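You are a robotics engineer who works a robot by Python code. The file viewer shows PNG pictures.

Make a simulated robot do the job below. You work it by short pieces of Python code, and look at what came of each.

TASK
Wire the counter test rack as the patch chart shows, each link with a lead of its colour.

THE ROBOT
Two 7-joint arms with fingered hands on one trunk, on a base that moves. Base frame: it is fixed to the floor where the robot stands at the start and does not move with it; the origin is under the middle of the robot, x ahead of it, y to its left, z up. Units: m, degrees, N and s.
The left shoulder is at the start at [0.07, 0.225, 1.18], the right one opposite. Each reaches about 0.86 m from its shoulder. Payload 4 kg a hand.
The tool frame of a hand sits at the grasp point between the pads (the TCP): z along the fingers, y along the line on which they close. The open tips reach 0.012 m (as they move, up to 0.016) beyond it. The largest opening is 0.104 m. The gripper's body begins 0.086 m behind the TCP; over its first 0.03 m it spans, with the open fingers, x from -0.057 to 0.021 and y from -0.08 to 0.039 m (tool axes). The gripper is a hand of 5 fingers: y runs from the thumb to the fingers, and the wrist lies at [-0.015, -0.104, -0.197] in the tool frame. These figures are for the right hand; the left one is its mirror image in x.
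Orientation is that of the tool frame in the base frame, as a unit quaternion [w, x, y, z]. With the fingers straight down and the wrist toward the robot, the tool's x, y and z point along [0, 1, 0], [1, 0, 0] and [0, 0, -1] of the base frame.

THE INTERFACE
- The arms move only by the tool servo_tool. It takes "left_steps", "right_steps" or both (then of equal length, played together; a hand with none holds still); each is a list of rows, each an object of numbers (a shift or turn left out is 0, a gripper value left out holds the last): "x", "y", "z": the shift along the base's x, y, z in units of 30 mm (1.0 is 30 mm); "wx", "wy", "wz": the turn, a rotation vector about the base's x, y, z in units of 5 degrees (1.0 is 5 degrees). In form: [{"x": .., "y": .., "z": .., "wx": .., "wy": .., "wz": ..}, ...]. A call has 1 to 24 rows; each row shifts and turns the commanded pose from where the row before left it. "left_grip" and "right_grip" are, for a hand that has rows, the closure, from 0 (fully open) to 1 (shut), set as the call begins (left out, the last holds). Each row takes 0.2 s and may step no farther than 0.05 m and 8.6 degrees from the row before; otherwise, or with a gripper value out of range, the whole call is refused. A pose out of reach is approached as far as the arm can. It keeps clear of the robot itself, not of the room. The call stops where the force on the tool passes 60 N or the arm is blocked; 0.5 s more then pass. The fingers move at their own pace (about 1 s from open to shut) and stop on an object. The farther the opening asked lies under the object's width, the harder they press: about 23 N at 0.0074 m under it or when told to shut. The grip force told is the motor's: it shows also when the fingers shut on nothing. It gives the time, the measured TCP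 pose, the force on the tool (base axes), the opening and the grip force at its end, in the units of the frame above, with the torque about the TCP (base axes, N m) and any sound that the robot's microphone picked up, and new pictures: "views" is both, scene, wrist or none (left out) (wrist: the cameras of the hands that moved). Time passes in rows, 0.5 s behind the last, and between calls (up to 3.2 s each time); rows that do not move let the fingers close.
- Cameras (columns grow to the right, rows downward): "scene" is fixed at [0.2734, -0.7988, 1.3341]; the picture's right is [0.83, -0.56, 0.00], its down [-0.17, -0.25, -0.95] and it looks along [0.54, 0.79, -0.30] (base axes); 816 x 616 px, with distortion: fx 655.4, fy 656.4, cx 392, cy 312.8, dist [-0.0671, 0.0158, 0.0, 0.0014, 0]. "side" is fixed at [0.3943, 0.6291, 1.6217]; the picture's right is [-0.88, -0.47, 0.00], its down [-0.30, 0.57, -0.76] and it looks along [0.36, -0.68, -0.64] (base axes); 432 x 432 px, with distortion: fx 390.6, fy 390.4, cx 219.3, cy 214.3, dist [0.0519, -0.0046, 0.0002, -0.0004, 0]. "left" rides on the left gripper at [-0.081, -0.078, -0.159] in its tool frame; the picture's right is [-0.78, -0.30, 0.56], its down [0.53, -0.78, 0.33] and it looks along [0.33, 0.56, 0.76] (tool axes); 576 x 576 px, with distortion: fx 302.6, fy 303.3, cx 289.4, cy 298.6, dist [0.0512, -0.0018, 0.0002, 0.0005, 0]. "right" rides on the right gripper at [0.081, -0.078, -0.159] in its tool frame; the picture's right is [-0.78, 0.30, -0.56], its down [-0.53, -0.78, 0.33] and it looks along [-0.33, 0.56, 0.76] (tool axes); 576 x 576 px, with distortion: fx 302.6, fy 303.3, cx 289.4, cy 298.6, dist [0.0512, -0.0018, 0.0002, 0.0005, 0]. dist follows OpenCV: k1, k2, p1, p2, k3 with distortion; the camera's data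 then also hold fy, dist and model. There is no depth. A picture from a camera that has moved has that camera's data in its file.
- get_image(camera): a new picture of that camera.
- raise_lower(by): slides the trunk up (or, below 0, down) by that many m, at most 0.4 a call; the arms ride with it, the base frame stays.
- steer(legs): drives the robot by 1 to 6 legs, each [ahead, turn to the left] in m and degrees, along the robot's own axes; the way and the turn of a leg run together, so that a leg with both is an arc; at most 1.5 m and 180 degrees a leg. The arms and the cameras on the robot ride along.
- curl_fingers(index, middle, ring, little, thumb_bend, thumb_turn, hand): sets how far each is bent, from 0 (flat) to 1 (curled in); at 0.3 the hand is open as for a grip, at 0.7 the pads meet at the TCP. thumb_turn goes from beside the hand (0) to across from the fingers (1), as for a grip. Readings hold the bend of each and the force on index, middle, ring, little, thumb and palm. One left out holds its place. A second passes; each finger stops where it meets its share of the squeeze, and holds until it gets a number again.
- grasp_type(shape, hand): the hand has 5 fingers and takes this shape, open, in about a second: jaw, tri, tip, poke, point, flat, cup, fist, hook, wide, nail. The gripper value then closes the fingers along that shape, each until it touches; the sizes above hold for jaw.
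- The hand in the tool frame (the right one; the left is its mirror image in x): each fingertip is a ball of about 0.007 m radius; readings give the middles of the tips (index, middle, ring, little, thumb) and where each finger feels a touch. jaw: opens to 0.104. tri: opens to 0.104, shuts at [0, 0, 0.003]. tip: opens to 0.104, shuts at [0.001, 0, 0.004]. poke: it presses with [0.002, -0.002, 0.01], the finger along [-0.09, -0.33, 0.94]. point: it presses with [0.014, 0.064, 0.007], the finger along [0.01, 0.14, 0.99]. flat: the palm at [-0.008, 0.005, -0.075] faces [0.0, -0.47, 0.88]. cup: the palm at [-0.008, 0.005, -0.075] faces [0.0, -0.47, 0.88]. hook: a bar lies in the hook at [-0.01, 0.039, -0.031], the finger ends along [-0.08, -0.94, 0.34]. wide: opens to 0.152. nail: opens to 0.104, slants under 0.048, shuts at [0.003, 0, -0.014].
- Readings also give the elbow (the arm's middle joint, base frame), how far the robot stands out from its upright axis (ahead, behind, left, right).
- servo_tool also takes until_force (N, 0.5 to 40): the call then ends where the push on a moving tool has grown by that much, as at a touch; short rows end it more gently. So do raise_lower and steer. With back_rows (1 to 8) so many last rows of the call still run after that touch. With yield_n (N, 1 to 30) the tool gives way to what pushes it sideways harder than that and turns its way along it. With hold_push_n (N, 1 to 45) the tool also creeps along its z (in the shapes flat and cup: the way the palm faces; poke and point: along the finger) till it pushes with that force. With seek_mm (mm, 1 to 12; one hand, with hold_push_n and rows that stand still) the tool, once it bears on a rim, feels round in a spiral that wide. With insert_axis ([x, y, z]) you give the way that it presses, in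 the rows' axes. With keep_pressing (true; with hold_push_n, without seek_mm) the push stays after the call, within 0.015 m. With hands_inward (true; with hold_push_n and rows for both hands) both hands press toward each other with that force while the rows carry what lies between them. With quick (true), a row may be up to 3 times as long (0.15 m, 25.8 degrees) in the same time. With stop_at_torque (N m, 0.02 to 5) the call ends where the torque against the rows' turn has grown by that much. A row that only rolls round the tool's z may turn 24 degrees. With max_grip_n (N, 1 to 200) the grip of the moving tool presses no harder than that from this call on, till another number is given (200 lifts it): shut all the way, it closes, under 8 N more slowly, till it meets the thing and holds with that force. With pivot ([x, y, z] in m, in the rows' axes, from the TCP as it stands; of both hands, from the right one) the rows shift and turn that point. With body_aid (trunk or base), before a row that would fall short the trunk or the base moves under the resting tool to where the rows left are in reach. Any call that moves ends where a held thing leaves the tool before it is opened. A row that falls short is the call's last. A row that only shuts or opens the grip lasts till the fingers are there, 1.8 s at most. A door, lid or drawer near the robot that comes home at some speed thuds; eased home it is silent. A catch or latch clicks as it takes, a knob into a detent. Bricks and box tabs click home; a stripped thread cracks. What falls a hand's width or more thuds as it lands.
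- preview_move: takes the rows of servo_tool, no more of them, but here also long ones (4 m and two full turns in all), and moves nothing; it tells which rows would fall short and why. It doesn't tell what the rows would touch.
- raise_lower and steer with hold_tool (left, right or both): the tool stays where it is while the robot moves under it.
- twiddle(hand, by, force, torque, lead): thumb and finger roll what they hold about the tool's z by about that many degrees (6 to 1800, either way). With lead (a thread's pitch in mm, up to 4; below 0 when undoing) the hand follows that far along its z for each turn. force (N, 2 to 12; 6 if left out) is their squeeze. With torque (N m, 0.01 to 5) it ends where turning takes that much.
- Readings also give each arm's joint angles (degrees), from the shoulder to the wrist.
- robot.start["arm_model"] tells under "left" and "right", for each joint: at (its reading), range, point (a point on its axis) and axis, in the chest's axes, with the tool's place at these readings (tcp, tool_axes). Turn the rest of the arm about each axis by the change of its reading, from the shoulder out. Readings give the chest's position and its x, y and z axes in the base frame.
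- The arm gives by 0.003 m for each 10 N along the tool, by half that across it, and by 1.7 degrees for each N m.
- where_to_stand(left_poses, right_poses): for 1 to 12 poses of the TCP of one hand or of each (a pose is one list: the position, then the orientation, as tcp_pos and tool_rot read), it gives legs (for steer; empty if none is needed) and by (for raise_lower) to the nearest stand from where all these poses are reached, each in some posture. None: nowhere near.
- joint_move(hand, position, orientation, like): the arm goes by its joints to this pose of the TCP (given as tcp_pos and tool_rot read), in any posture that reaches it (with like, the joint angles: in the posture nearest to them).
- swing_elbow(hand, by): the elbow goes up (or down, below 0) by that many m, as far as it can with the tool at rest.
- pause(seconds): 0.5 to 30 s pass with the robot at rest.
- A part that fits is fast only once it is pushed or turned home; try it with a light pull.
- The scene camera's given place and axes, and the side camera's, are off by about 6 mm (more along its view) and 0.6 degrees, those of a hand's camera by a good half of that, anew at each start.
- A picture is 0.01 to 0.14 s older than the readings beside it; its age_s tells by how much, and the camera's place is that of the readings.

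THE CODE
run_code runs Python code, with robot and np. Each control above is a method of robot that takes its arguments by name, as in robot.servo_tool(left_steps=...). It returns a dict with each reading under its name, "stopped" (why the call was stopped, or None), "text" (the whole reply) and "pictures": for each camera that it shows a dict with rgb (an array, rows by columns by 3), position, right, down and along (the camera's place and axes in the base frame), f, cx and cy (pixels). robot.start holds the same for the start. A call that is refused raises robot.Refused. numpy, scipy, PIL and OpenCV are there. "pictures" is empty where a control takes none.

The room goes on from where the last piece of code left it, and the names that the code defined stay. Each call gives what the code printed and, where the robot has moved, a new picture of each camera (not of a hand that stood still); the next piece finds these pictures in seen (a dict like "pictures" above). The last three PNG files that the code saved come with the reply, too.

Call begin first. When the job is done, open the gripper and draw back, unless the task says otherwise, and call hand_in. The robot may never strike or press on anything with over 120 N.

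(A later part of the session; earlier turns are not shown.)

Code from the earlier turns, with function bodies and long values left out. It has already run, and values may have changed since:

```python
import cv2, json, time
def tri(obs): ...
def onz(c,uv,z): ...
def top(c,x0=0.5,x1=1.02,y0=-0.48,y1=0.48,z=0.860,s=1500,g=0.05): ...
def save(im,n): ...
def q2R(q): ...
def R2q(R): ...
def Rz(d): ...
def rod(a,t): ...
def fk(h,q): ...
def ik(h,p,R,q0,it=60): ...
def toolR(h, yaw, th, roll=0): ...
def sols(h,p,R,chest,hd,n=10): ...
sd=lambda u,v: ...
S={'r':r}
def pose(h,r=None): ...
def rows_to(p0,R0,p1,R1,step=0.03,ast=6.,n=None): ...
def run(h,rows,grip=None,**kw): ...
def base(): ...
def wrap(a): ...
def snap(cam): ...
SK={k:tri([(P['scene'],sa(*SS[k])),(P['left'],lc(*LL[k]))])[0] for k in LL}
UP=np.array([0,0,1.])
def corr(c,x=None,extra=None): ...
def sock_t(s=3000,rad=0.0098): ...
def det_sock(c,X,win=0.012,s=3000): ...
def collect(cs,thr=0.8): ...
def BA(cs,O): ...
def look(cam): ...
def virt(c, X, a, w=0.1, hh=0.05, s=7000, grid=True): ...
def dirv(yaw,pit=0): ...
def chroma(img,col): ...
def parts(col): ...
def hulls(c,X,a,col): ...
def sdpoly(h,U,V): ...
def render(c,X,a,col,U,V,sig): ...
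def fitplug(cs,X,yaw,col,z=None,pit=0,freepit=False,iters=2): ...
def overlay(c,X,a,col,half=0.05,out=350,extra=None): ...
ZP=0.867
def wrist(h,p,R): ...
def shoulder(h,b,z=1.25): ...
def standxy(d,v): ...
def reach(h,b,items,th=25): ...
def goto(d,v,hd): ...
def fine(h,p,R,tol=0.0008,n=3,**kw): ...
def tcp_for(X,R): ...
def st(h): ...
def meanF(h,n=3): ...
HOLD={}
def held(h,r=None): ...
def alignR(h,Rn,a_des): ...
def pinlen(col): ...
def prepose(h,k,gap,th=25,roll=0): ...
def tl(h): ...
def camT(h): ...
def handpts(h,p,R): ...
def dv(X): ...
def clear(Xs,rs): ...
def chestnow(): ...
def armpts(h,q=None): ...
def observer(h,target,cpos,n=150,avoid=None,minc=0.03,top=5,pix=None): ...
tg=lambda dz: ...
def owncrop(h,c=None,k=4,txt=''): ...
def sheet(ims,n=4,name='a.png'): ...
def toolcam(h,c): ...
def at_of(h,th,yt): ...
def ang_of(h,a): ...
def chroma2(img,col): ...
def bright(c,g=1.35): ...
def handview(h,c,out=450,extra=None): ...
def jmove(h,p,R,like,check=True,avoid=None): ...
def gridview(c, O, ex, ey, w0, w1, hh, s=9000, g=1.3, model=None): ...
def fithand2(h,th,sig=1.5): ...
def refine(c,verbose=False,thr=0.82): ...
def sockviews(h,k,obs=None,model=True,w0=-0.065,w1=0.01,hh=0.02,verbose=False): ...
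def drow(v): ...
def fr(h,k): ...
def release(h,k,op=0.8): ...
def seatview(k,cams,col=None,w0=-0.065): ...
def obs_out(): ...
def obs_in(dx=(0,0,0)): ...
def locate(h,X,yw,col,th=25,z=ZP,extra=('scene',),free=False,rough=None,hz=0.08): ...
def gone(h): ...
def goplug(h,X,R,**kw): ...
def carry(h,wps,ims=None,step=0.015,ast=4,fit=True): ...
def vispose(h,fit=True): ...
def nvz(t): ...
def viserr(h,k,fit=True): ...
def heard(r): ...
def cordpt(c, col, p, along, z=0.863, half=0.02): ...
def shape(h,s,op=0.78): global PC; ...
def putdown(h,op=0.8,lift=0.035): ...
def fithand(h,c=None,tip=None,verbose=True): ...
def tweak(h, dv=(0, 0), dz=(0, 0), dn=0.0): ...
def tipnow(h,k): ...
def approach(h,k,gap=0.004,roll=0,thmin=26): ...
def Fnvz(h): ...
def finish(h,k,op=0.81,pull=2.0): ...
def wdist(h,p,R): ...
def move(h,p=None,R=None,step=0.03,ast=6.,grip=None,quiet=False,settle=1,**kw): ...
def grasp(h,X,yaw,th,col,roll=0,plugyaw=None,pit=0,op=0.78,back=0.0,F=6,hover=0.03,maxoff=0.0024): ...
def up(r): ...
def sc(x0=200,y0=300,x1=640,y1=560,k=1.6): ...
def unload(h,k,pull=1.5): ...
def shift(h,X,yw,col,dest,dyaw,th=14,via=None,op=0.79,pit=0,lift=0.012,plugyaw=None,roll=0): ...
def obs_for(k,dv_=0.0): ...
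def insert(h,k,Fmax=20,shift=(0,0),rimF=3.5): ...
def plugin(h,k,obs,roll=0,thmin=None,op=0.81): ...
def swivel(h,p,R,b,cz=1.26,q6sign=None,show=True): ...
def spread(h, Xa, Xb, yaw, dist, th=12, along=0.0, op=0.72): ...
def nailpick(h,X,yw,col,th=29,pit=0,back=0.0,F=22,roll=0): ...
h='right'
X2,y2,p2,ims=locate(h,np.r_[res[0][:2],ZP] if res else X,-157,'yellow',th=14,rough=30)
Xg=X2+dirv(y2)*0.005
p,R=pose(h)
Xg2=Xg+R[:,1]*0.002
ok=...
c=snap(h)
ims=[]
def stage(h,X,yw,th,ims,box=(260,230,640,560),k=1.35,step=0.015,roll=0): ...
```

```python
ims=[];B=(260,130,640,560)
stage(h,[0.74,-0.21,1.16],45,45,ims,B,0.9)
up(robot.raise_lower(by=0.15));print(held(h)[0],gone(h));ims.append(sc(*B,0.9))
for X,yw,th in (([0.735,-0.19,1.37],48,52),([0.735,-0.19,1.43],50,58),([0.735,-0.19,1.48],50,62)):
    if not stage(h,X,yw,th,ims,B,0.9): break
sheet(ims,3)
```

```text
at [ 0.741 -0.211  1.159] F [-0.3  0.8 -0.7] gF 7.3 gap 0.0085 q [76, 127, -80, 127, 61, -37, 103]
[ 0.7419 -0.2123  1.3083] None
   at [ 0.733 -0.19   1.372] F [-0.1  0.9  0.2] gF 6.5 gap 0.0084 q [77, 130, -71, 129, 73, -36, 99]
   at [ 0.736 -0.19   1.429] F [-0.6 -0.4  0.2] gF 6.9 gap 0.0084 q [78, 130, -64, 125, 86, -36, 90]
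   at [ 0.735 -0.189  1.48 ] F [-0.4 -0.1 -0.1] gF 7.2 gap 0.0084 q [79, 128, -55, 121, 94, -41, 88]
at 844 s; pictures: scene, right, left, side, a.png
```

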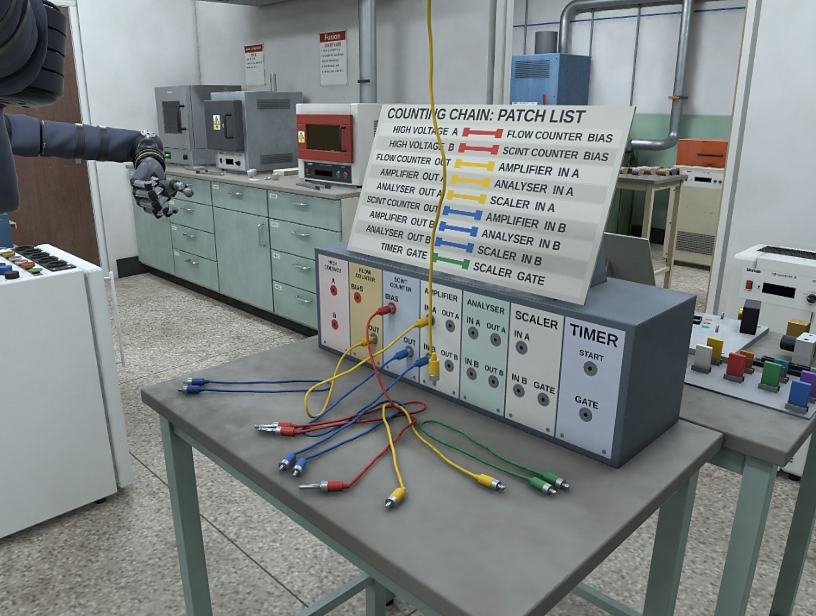

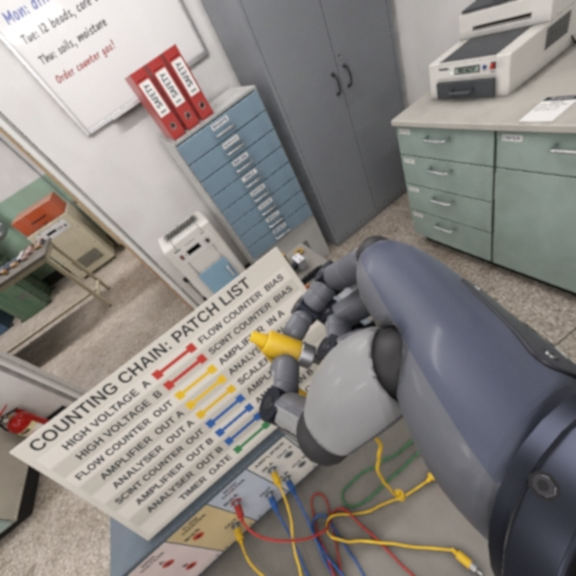

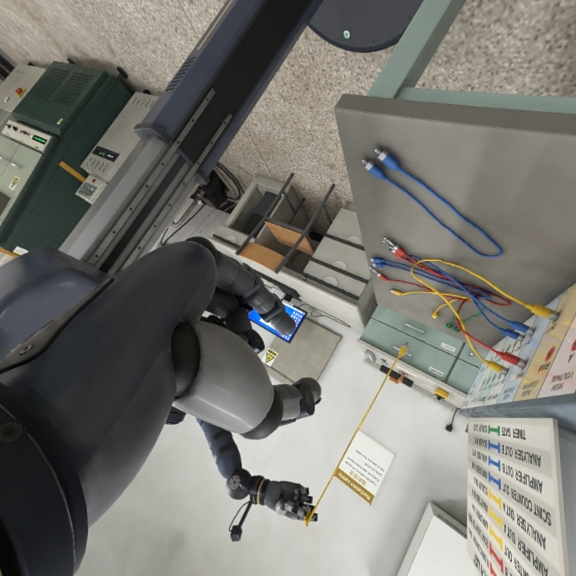

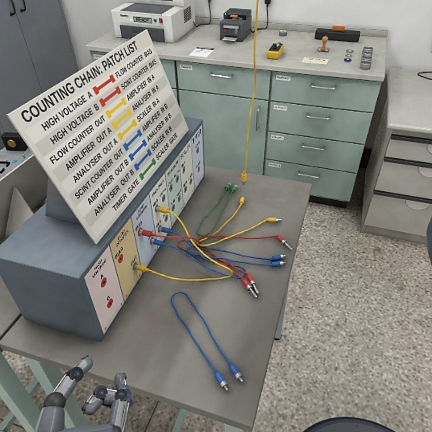

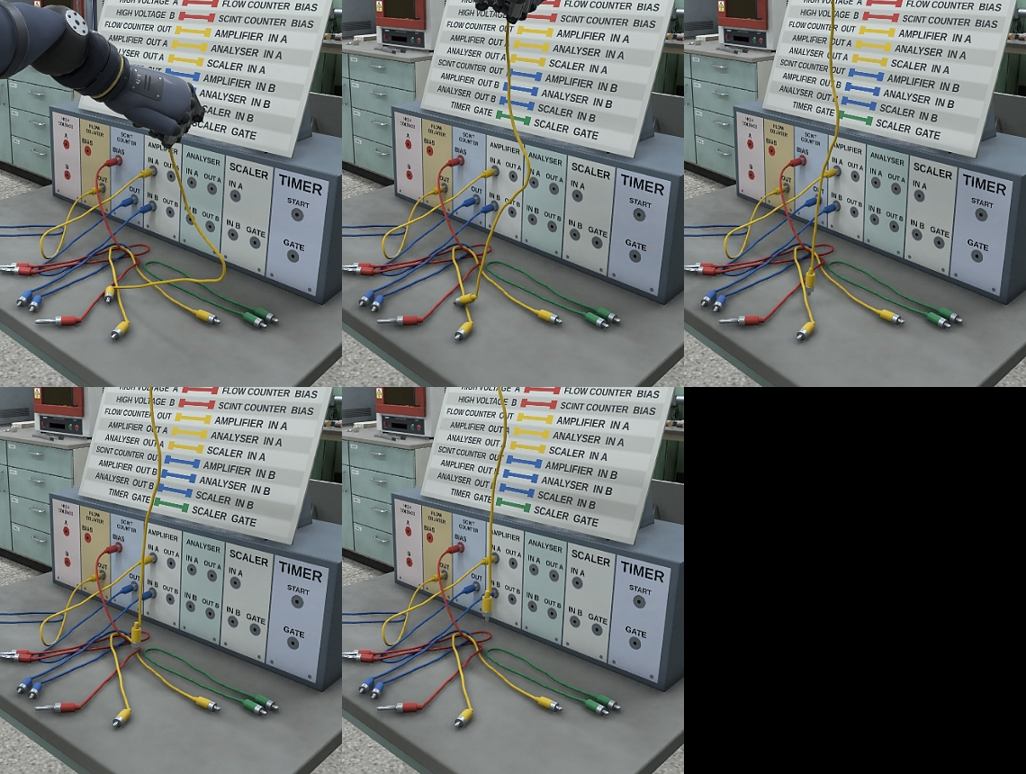

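```python
s=look('scene');sd=look('side')
for uv in ((723,435),(660,500),(560,605),(620,468),(500,612),(141,390)):
    X=onz(s,np.array(uv,float),0.86);print(uv,np.round(X,3),np.round(dv(X),3).ravel())
print(SK['AOB'])
Xl=tri([(s,(434,368)),(sd,(245,176))]);print(Xl,held(h)[0])
save(top(s,0.55,1.1,-0.58,0.1,z=0.862,s=1400),'a.png')
```

```text
(723, 435) [ 1.187 -0.351  0.86 ] [-0.208 -0.378]
(660, 500) [ 0.955 -0.399  0.86 ] [ 0.028 -0.385]
(560, 605) [ 0.71  -0.452  0.86 ] [ 0.279 -0.395]
(620, 468) [ 0.978 -0.319  0.86 ] [-0.008 -0.311]
(500, 612) [ 0.654 -0.424  0.86 ] [ 0.33  -0.358]
(141, 390) [0.494 0.325 0.86 ] [0.356 0.408]
[ 0.9161 -0.0142  0.9252]
(array([ 0.7483, -0.1855,  1.0162]), [array([-1.8,  1.9]), array([-0.7, -1. ])]) [ 0.7348 -0.1888  1.4801]
at 849 s; pictures: a.png
```

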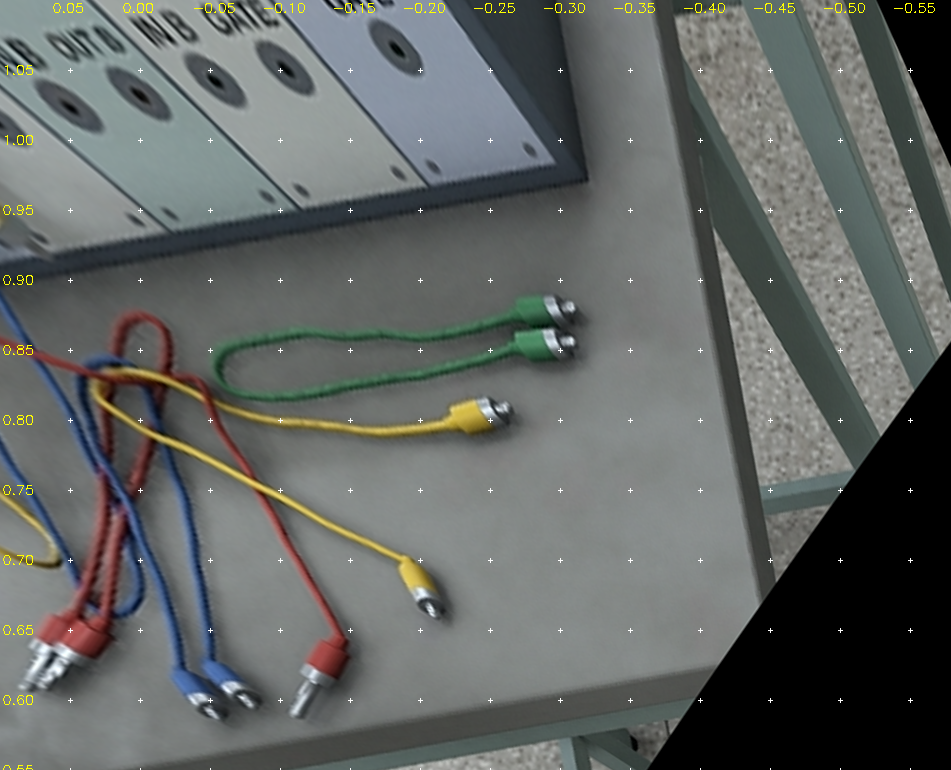

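```python
def chk(h,X,R):
    p=np.array(X)-R@HOLD[h]['X'];A,rr=handpts(h,p,R);return round(float(clear(A,rr).min()),3),round(wdist(h,p,R),3)
W=[([0.70,-0.30,1.42],45,58),([0.70,-0.30,1.355],42,54),([0.74,-0.31,1.325],40,50),([0.81,-0.33,1.29],38,46),([0.87,-0.345,1.26],35,42)]
for X,yw,th in W: print(chk(h,X,toolR(h,yw,th)))
print(chk(h,[0.87,-0.345,1.11],toolR(h,35,42)))
ims=[];B=(330,230,730,600)
for i,(X,yw,th) in enumerate(W):
    if not stage(h,X,yw,th,ims,B,0.85,step=0.01): break
    if i==0: up(robot.pause(seconds=3))
sheet(ims,3)
```

```text
(0.349, np.float64(0.383))
(0.341, np.float64(0.361))
(0.293, np.float64(0.382))
(0.221, np.float64(0.436))
(0.166, np.float64(0.485))
(0.083, np.float64(0.513))
   at [ 0.699 -0.3    1.418] F [ 0.7  0.1 -0.1] gF 6.7 gap 0.0084 q [88, 138, -71, 114, 103, -40, 65]
   at [ 0.7   -0.301  1.354] F [-1.5 -0.6  0.6] gF 7.5 gap 0.0084 q [85, 139, -80, 119, 90, -31, 74]
   at [ 0.739 -0.309  1.326] F [ 0.4 -0.1  0.9] gF 7.0 gap 0.0084 q [83, 132, -83, 115, 79, -32, 82]
   at [ 0.81  -0.329  1.291] F [0.4 0.3 0.2] gF 7.3 gap 0.0084 q [80, 118, -85, 102, 70, -32, 88]
   at [ 0.871 -0.347  1.259] F [-0.2  0.4  0.2] gF 6.6 gap 0.0084 q [78, 106, -86, 89, 66, -33, 91]
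at 866 s; pictures: scene, right, side, a.png
```

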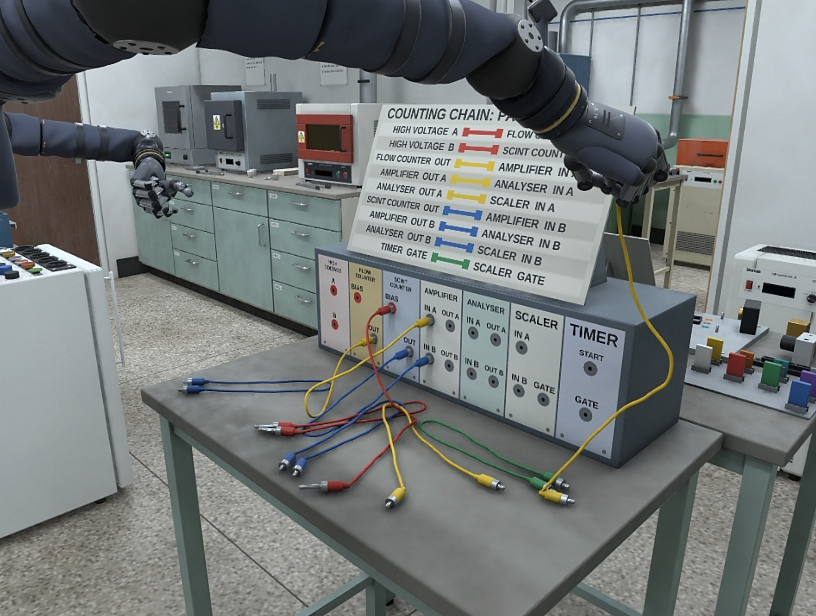

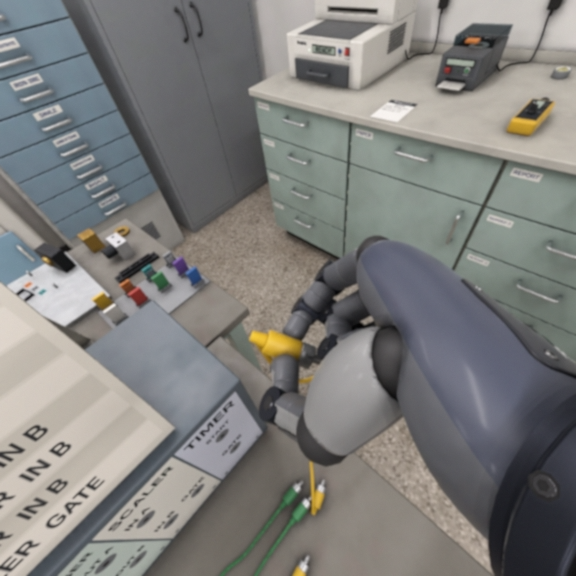

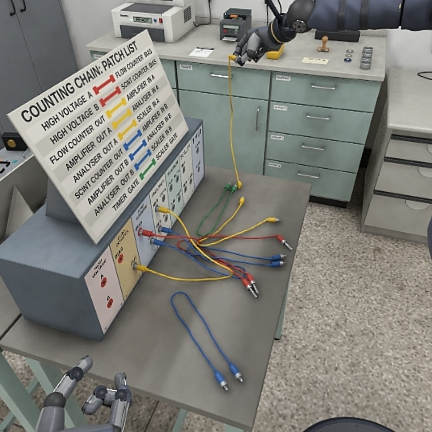

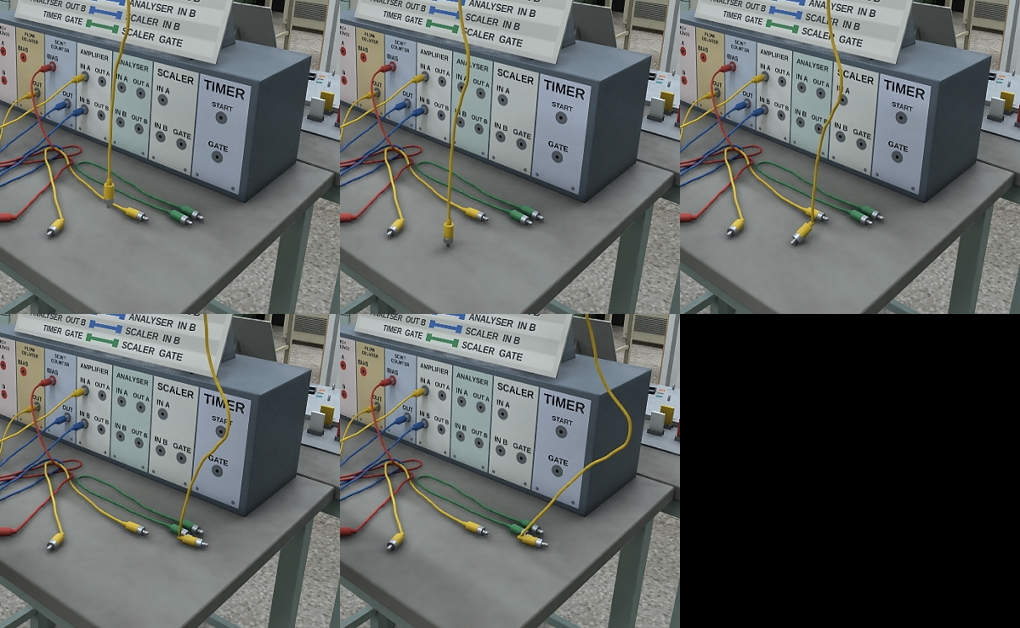

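```python
W=[([0.83,-0.33,1.34],45,48),([0.80,-0.32,1.40],60,52),([0.72,-0.31,1.40],95,52),([0.70,-0.31,1.36],95,50),([0.70,-0.31,1.30],95,46)]
for X,yw,th in W: print(chk(h,X,toolR(h,yw,th)))
ims=[];B=(330,130,730,600)
for i,(X,yw,th) in enumerate(W):
    if not stage(h,X,yw,th,ims if i>0 else [],B,0.64,step=0.01): break
    if i==2: up(robot.pause(seconds=3))
    if i>0: ims[-1]=np.vstack([ims[-1],cv2.resize(np.ascontiguousarray(snap('side')['rgb'][0:260,150:350]),(ims[-1].shape[1],333))])
sheet(ims,4)
```

```text
(0.217, np.float64(0.468))
(0.253, np.float64(0.493))
(0.321, np.float64(0.548))
(0.336, np.float64(0.53))
(0.319, np.float64(0.52))
   at [ 0.828 -0.33   1.342] F [-0.7 -0.1 -0.5] gF 7.2 gap 0.0084 q [85, 114, -80, 94, 89, -38, 65]
   at [ 0.802 -0.32   1.4  ] F [ 0.1 -0.5 -0.8] gF 6.9 gap 0.0084 q [94, 115, -76, 87, 112, -52, 38]
   at [ 0.719 -0.309  1.399] F [ 0.1 -0.1 -0.5] gF 7.0 gap 0.0078 q [102, 110, -77, 70, 134, -86, 1]
   at [ 0.701 -0.312  1.358] F [ 0.5 -0.3 -0.9] gF 7.4 gap 0.008 q [102, 116, -84, 75, 134, -82, -3]
   at [ 0.701 -0.307  1.302] F [0.2 0.5 0.2] gF 7.2 gap 0.0081 q [103, 118, -91, 79, 134, -76, -9]
at 889 s; pictures: scene, right, side, a.png
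```

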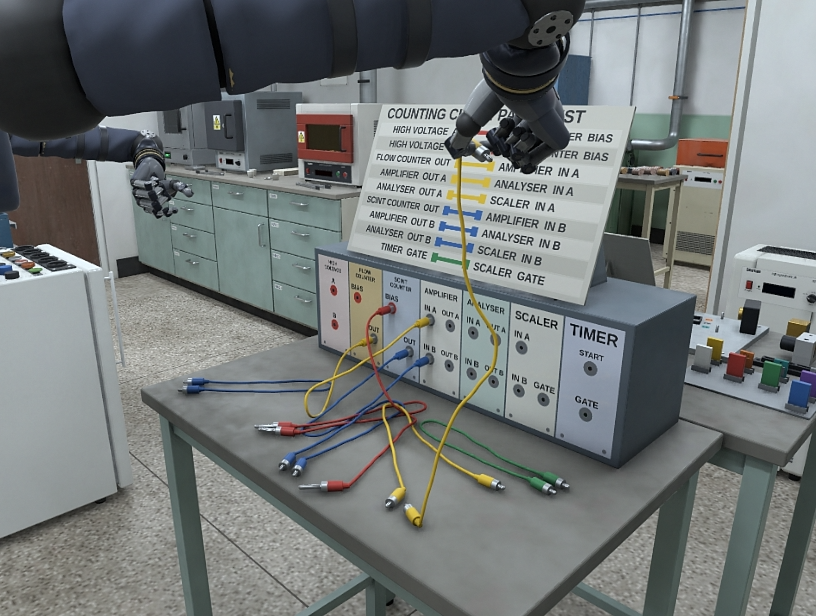

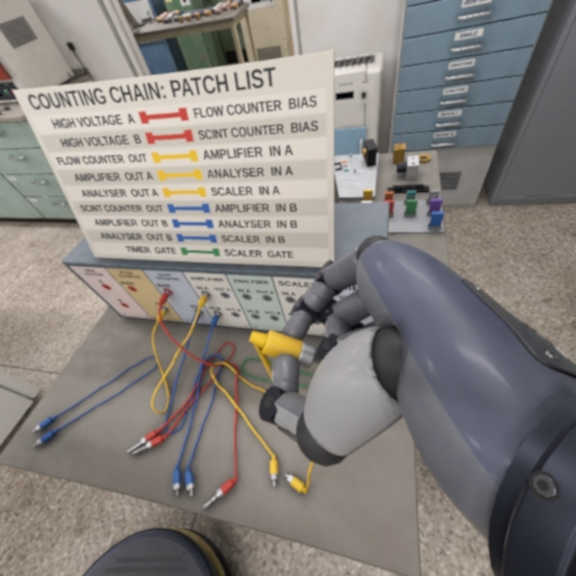

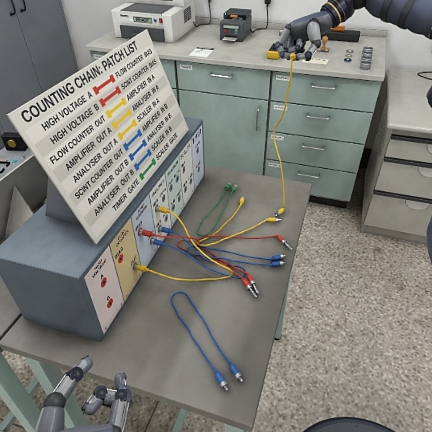

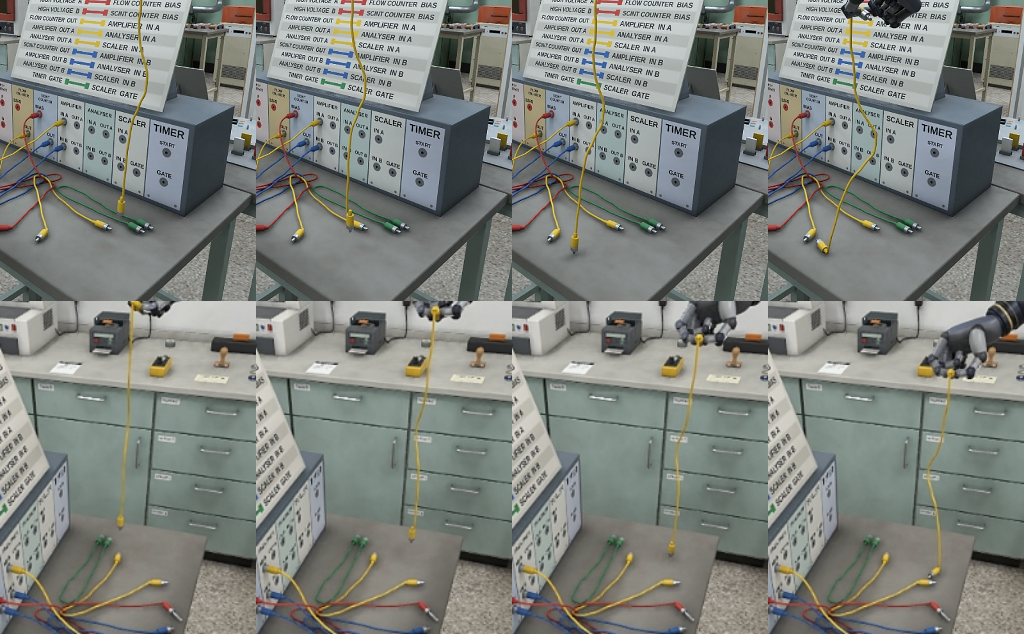

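```python
W=[([0.725,-0.345,1.335],95,48),([0.74,-0.36,1.30],95,46),([0.77,-0.36,1.25],95,42),([0.78,-0.36,1.19],95,38)]
for X,yw,th in W: print(chk(h,X,toolR(h,yw,th)))
ims=[];B=(330,190,730,600)
def two(ims):
    ims[-1]=np.vstack([ims[-1],cv2.resize(np.ascontiguousarray(snap('side')['rgb'][60:260,170:330]),(ims[-1].shape[1],320))])
for i,(X,yw,th) in enumerate(W):
    if not stage(h,X,yw,th,ims,B,0.64,step=0.01): break
    two(ims)
sheet(ims,4)
```

```text
(0.318, np.float64(0.569))
(0.295, np.float64(0.584))
(0.243, np.float64(0.594))
(0.197, np.float64(0.597))
   at [ 0.724 -0.344  1.334] F [ 0.9  1.  -0.2] gF 7.2 gap 0.0081 q [102, 110, -85, 62, 134, -85, -11]
   at [ 0.74  -0.361  1.3  ] F [-0.4 -0.5  0.4] gF 7.6 gap 0.0079 q [102, 107, -92, 56, 137, -83, -18]
   at [ 0.77  -0.358  1.249] F [ 0.  -0.2 -0.8] gF 7.4 gap 0.0073 q [103, 102, -103, 52, 142, -76, -26]
   at [ 0.781 -0.363  1.192] F [-0.6  0.4 -0.1] gF 7.2 gap 0.0073 q [102, 100, -115, 50, 150, -68, -36]
at 902 s; pictures: scene, right, side, a.png
```

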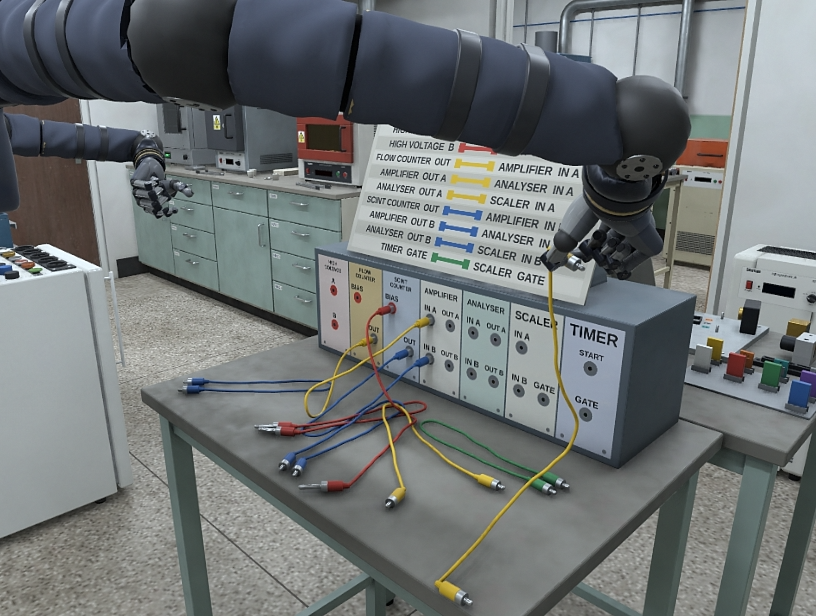

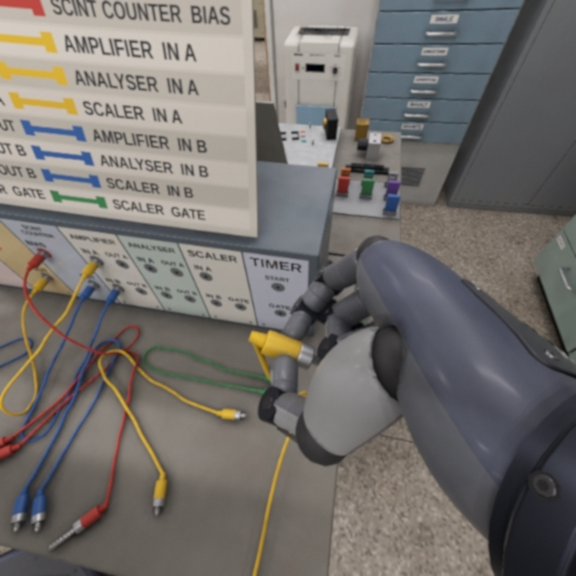

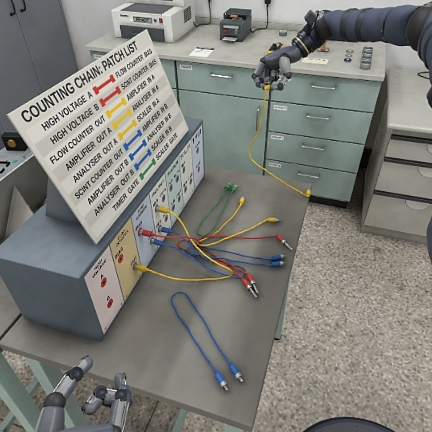

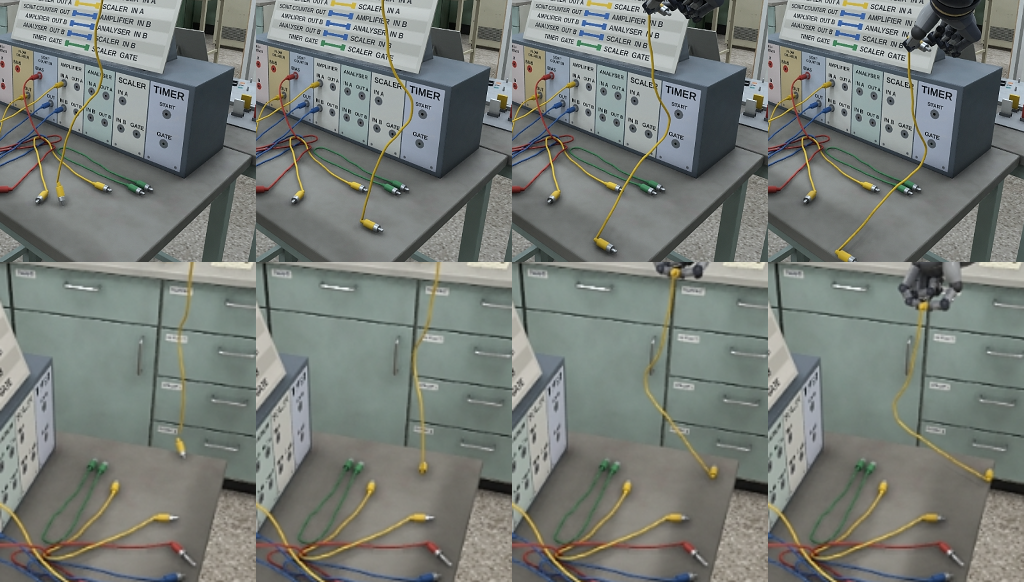

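```python
W=[([0.81,-0.335,1.22],88,38),([0.85,-0.32,1.21],80,36),([0.88,-0.32,1.17],75,32)]
for X,yw,th in W+[([0.90,-0.32,1.10],72,28),([0.88,-0.32,1.04],72,25)]: print(chk(h,X,toolR(h,yw,th)))
ims=[];B=(330,190,730,616)
for i,(X,yw,th) in enumerate(W):
    if not stage(h,X,yw,th,ims,B,0.64,step=0.008): break
    two(ims)
sheet(ims,4)
```

```text
(0.19, np.float64(0.574))
(0.145, np.float64(0.564))
(0.105, np.float64(0.571))
(0.043, np.float64(0.587))
(0.052, np.float64(0.586))
   at [ 0.809 -0.333  1.218] F [ 0.2 -0.3 -0.2] gF 7.3 gap 0.0073 q [100, 102, -106, 61, 140, -59, -20]
   at [ 0.85  -0.32   1.213] F [-0.8 -0.4  0.2] gF 6.8 gap 0.0073 q [97, 99, -105, 64, 134, -48, -8]
   at [ 0.88  -0.321  1.169] F [-0.5  0.3  0.9] gF 7.0 gap 0.0073 q [93, 93, -110, 61, 137, -38, -8]
at 909 s; pictures: scene, right, side, a.png
```

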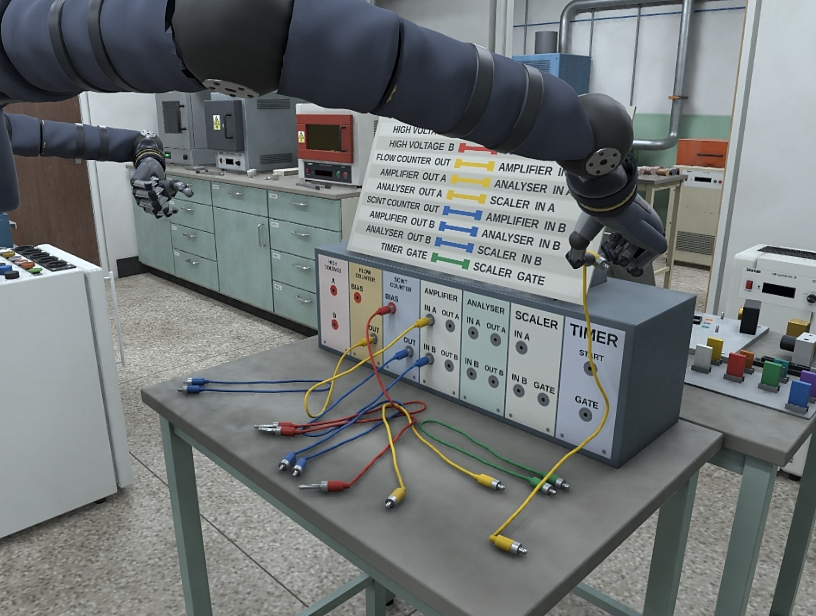

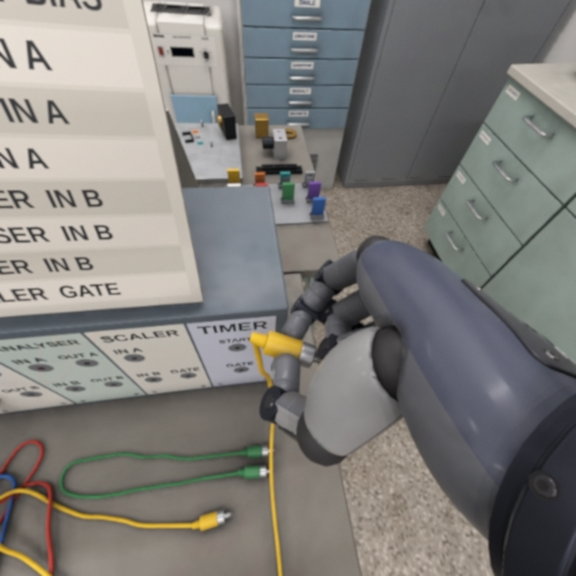

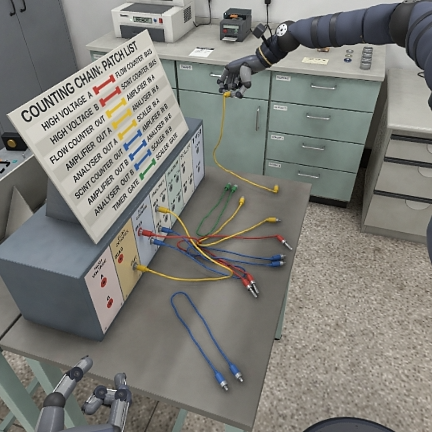

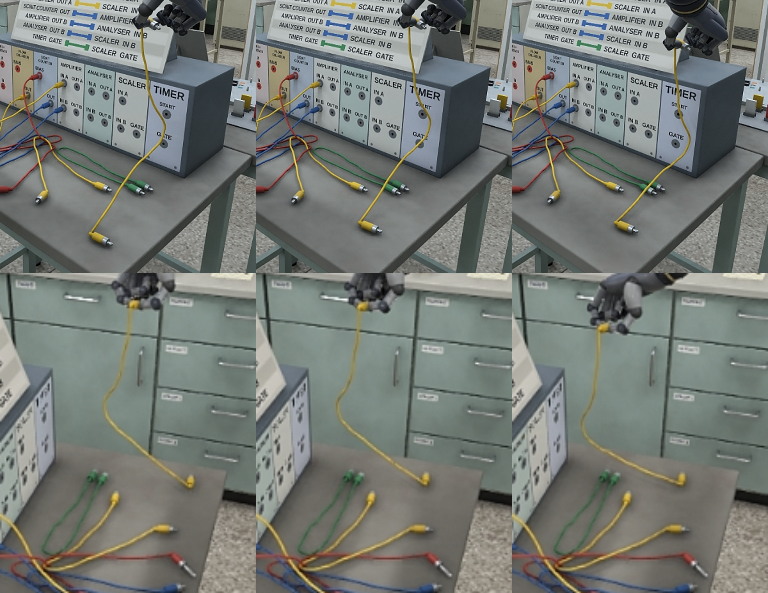

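```python
ims=[];B=(330,230,730,616)
up(robot.raise_lower(by=-0.08));ims.append(sc(*B,0.85));print(held(h)[0],S['r']['chest position'])
stage(h,[0.85,-0.315,1.07],66,28,ims,B,0.85,step=0.008)
up(robot.raise_lower(by=-0.03));print(held(h)[0],S['r']['chest position'])
stage(h,[0.79,-0.305,1.0],55,22,ims,B,0.85,step=0.008)
up(robot.raise_lower(by=-0.04));print(held(h)[0],S['r']['chest position'])
stage(h,[0.74,-0.295,0.93],45,18,ims,B,0.85,step=0.008)
stage(h,[0.715,-0.29,0.885],36,15,ims,B,0.85,step=0.008)
sheet(ims,3)
```

```text
[ 0.8789 -0.3206  1.0894] [0.1839, 0.1625, 1.3236]
   at [ 0.851 -0.317  1.072] F [-0.1  0.3  0.2] gF 7.7 gap 0.0074 q [91, 101, -108, 78, 108, -29, 22]
[ 0.8484 -0.3157  1.0415] [0.184, 0.1611, 1.2977]
   at [ 0.792 -0.306  0.999] F [ 1.1 -0.3 -0.4] gF 7.5 gap 0.0074 q [85, 108, -111, 96, 59, -27, 76]
[ 0.7906 -0.3066  0.9601] [0.1834, 0.1614, 1.2563]
   at [ 0.743 -0.295  0.928] F [ 0.6 -0.6  0.5] gF 7.0 gap 0.0072 q [90, 112, -119, 108, 35, -40, 102]
   at [ 0.713 -0.29   0.887] F [ 0.6 -0.3 -0.4] gF 7.2 gap 0.0072 q [93, 109, -130, 110, 24, -48, 120]
at 921 s; pictures: scene, right, left, side, a.png
```

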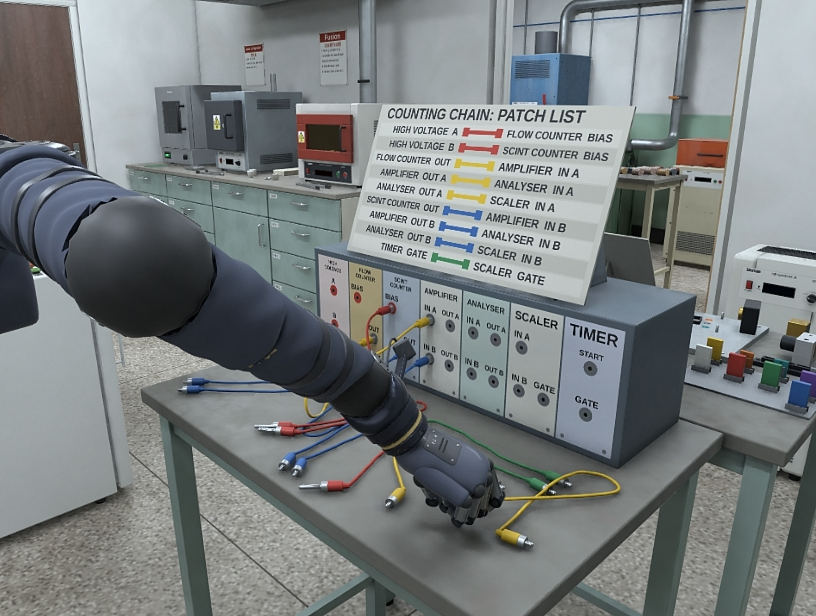

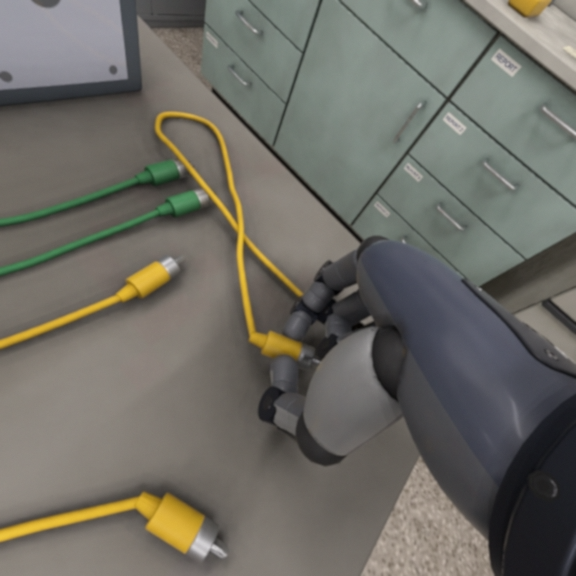

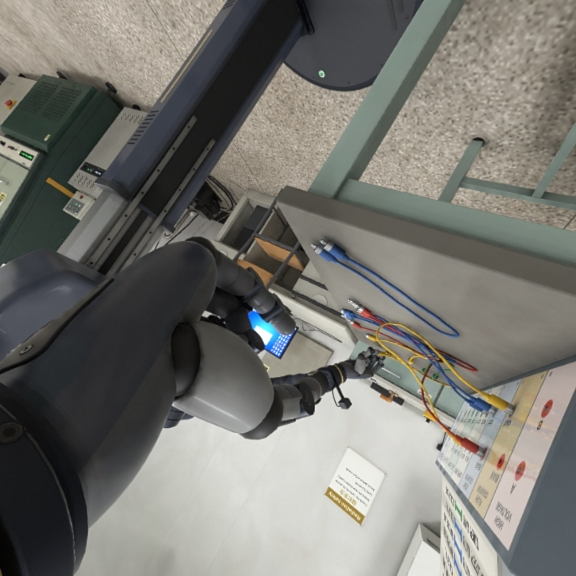

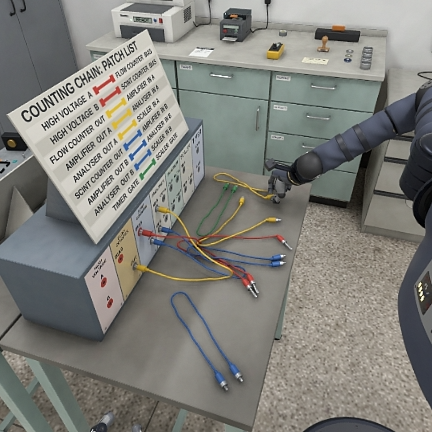

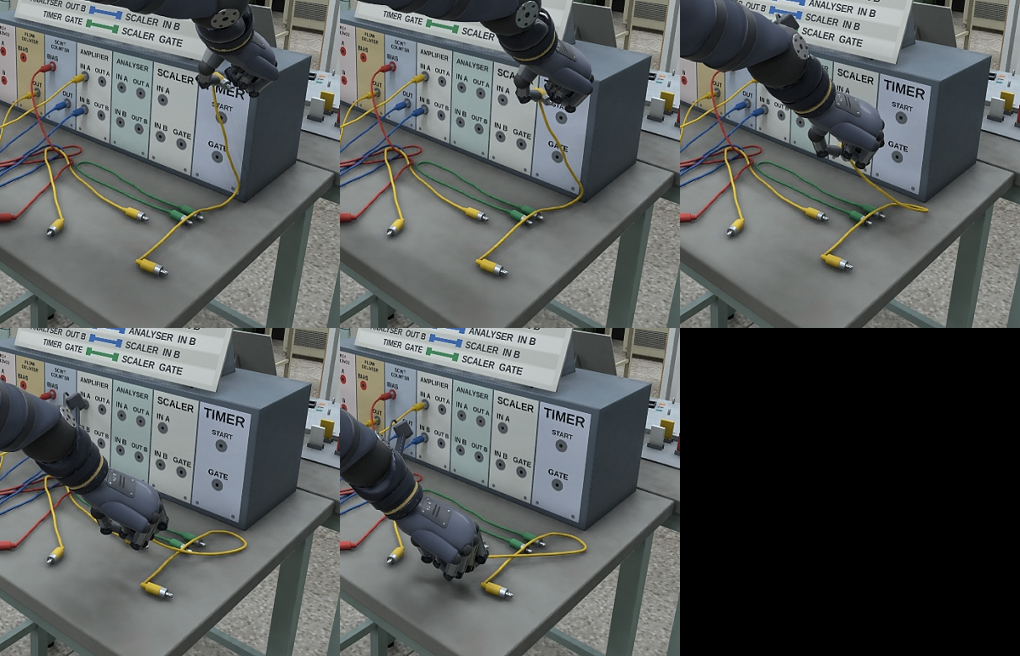

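```python
print(putdown(h,op=0.79,lift=0.045))
X2,y2,p2,ims=locate(h,[0.685,-0.2,ZP],-155,'yellow',th=15,rough=35)
sheet(ims,2);save(sc(280,385,640,580,2.8),'c.png');print(S['r']['right_joint angles'])
```

```text
(array([ 0.7136, -0.2878,  0.8681]), np.float64(36.03228258477905))
plug [ 0.6788 -0.2062  0.8671] yaw -147.3 pit 0.0 rms 0.20 d 0.267 v -0.148
[83.2, 120.0, -118.5, 133.5, 22.7, -60.7, 122.1]
at 928 s; pictures: scene, right, side, a.png, c.png
```

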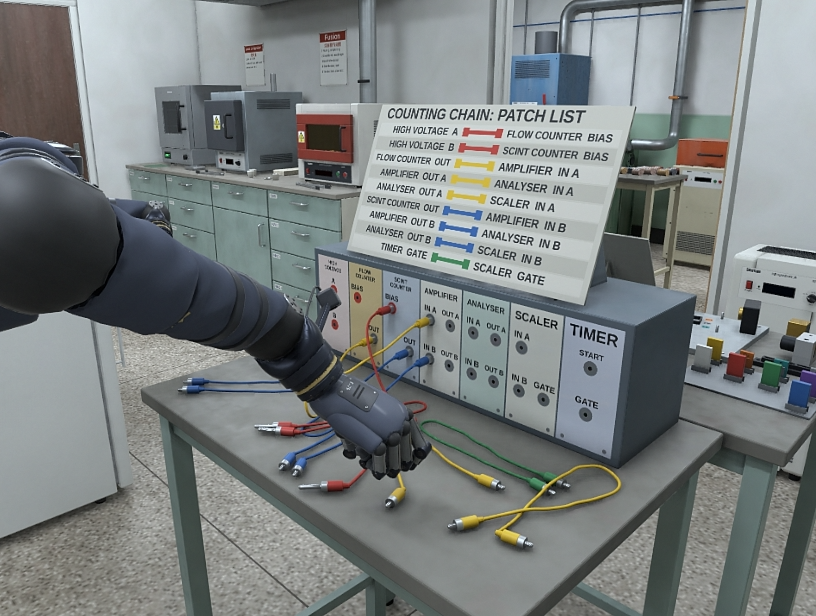

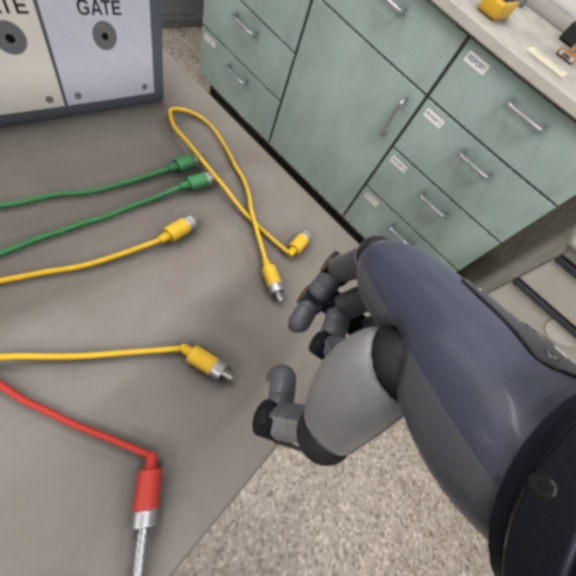

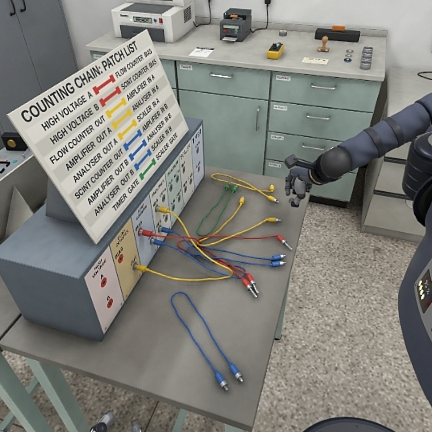

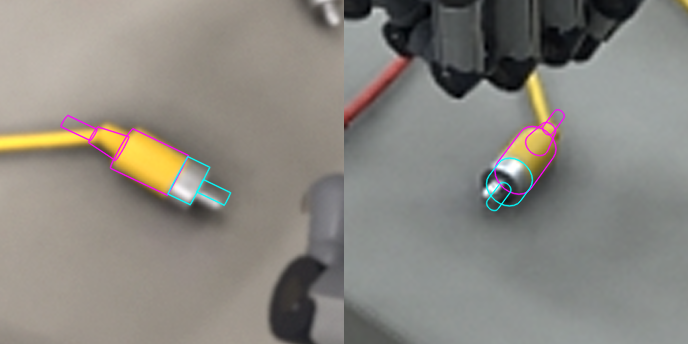

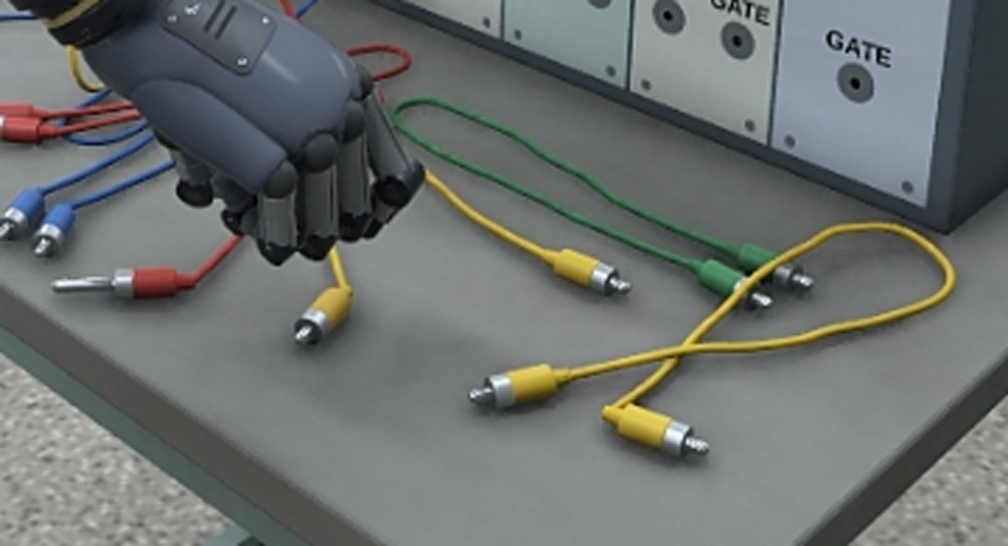

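```python
Xg=X2+dirv(y2)*0.003;Xg[2]=ZP
ok=nailpick(h,Xg,31,'yellow',th=15);print(ok)
ims=[];B=(260,230,640,560)
if ok:
    for X,yw,th in (([0.70,-0.18,0.95],35,18),([0.73,-0.14,1.03],40,26),([0.75,-0.11,1.10],45,34),([0.755,-0.11,1.16],50,42)):
        if not stage(h,X,yw,th,ims,B,1.35): break
    sheet(ims,2)
```

```text
pinch-aim mm [0.4 0.4 1.3]
t 935.7 gap 22.3 gF 0.0 ff [1.5, 0.0, 0.1, 0.1, 2.7] F [0.49, 0.15, 3.62] tips [2.1, 18.2, -13.9] [2.7, -18.8, -14.3] touch [[-1.8, 13.9, -8.3], [-1.1, -20.6, -7.1]]
t 937.2 gap 9.7 gF 6.3 ff [7.9, 0.0, 0.1, 0.1, 4.9] F [0.33, 0.03, 3.8] tips [4.4, 10.8, -13.5] [2.6, -13.8, -15.7] touch [[1.9, 9.5, -10.4], [2.4, -8.1, -15.6]]
th 14.9 off -0.3
   at [ 0.675 -0.207  0.881] F [-0.1 -0.2  0.2] gF 3.0 gap 0.0097 q [80, 100, -127, 124, 16, -65, 145]
t 939.1 gap 8.3 gF 5.7 ff [5.8, 0.0, 0.1, 0.0, 5.7] F [0.19, 0.19, 0.12] tips [2.9, 10.0, -12.9] [1.5, -14.3, -15.3] touch [[2.7, 5.6, -13.7], [2.3, -8.6, -14.1]]
True
   at [ 0.701 -0.18   0.949] F [-0.3  0.  -0.8] gF 6.0 gap 0.0083 q [83, 105, -116, 130, 24, -67, 132]
   at [ 0.728 -0.142  1.03 ] F [-0.2  0.   0.6] gF 5.8 gap 0.0083 q [87, 107, -104, 135, 34, -68, 124]
   at [ 0.751 -0.111  1.101] F [-0.2  0.1  0. ] gF 5.8 gap 0.0083 q [90, 107, -94, 136, 42, -65, 119]
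   at [ 0.754 -0.109  1.159] F [-0.4 -0.2 -0.2] gF 5.4 gap 0.0083 q [94, 112, -86, 135, 53, -58, 110]
at 947 s; pictures: scene, right, side, a.png
```

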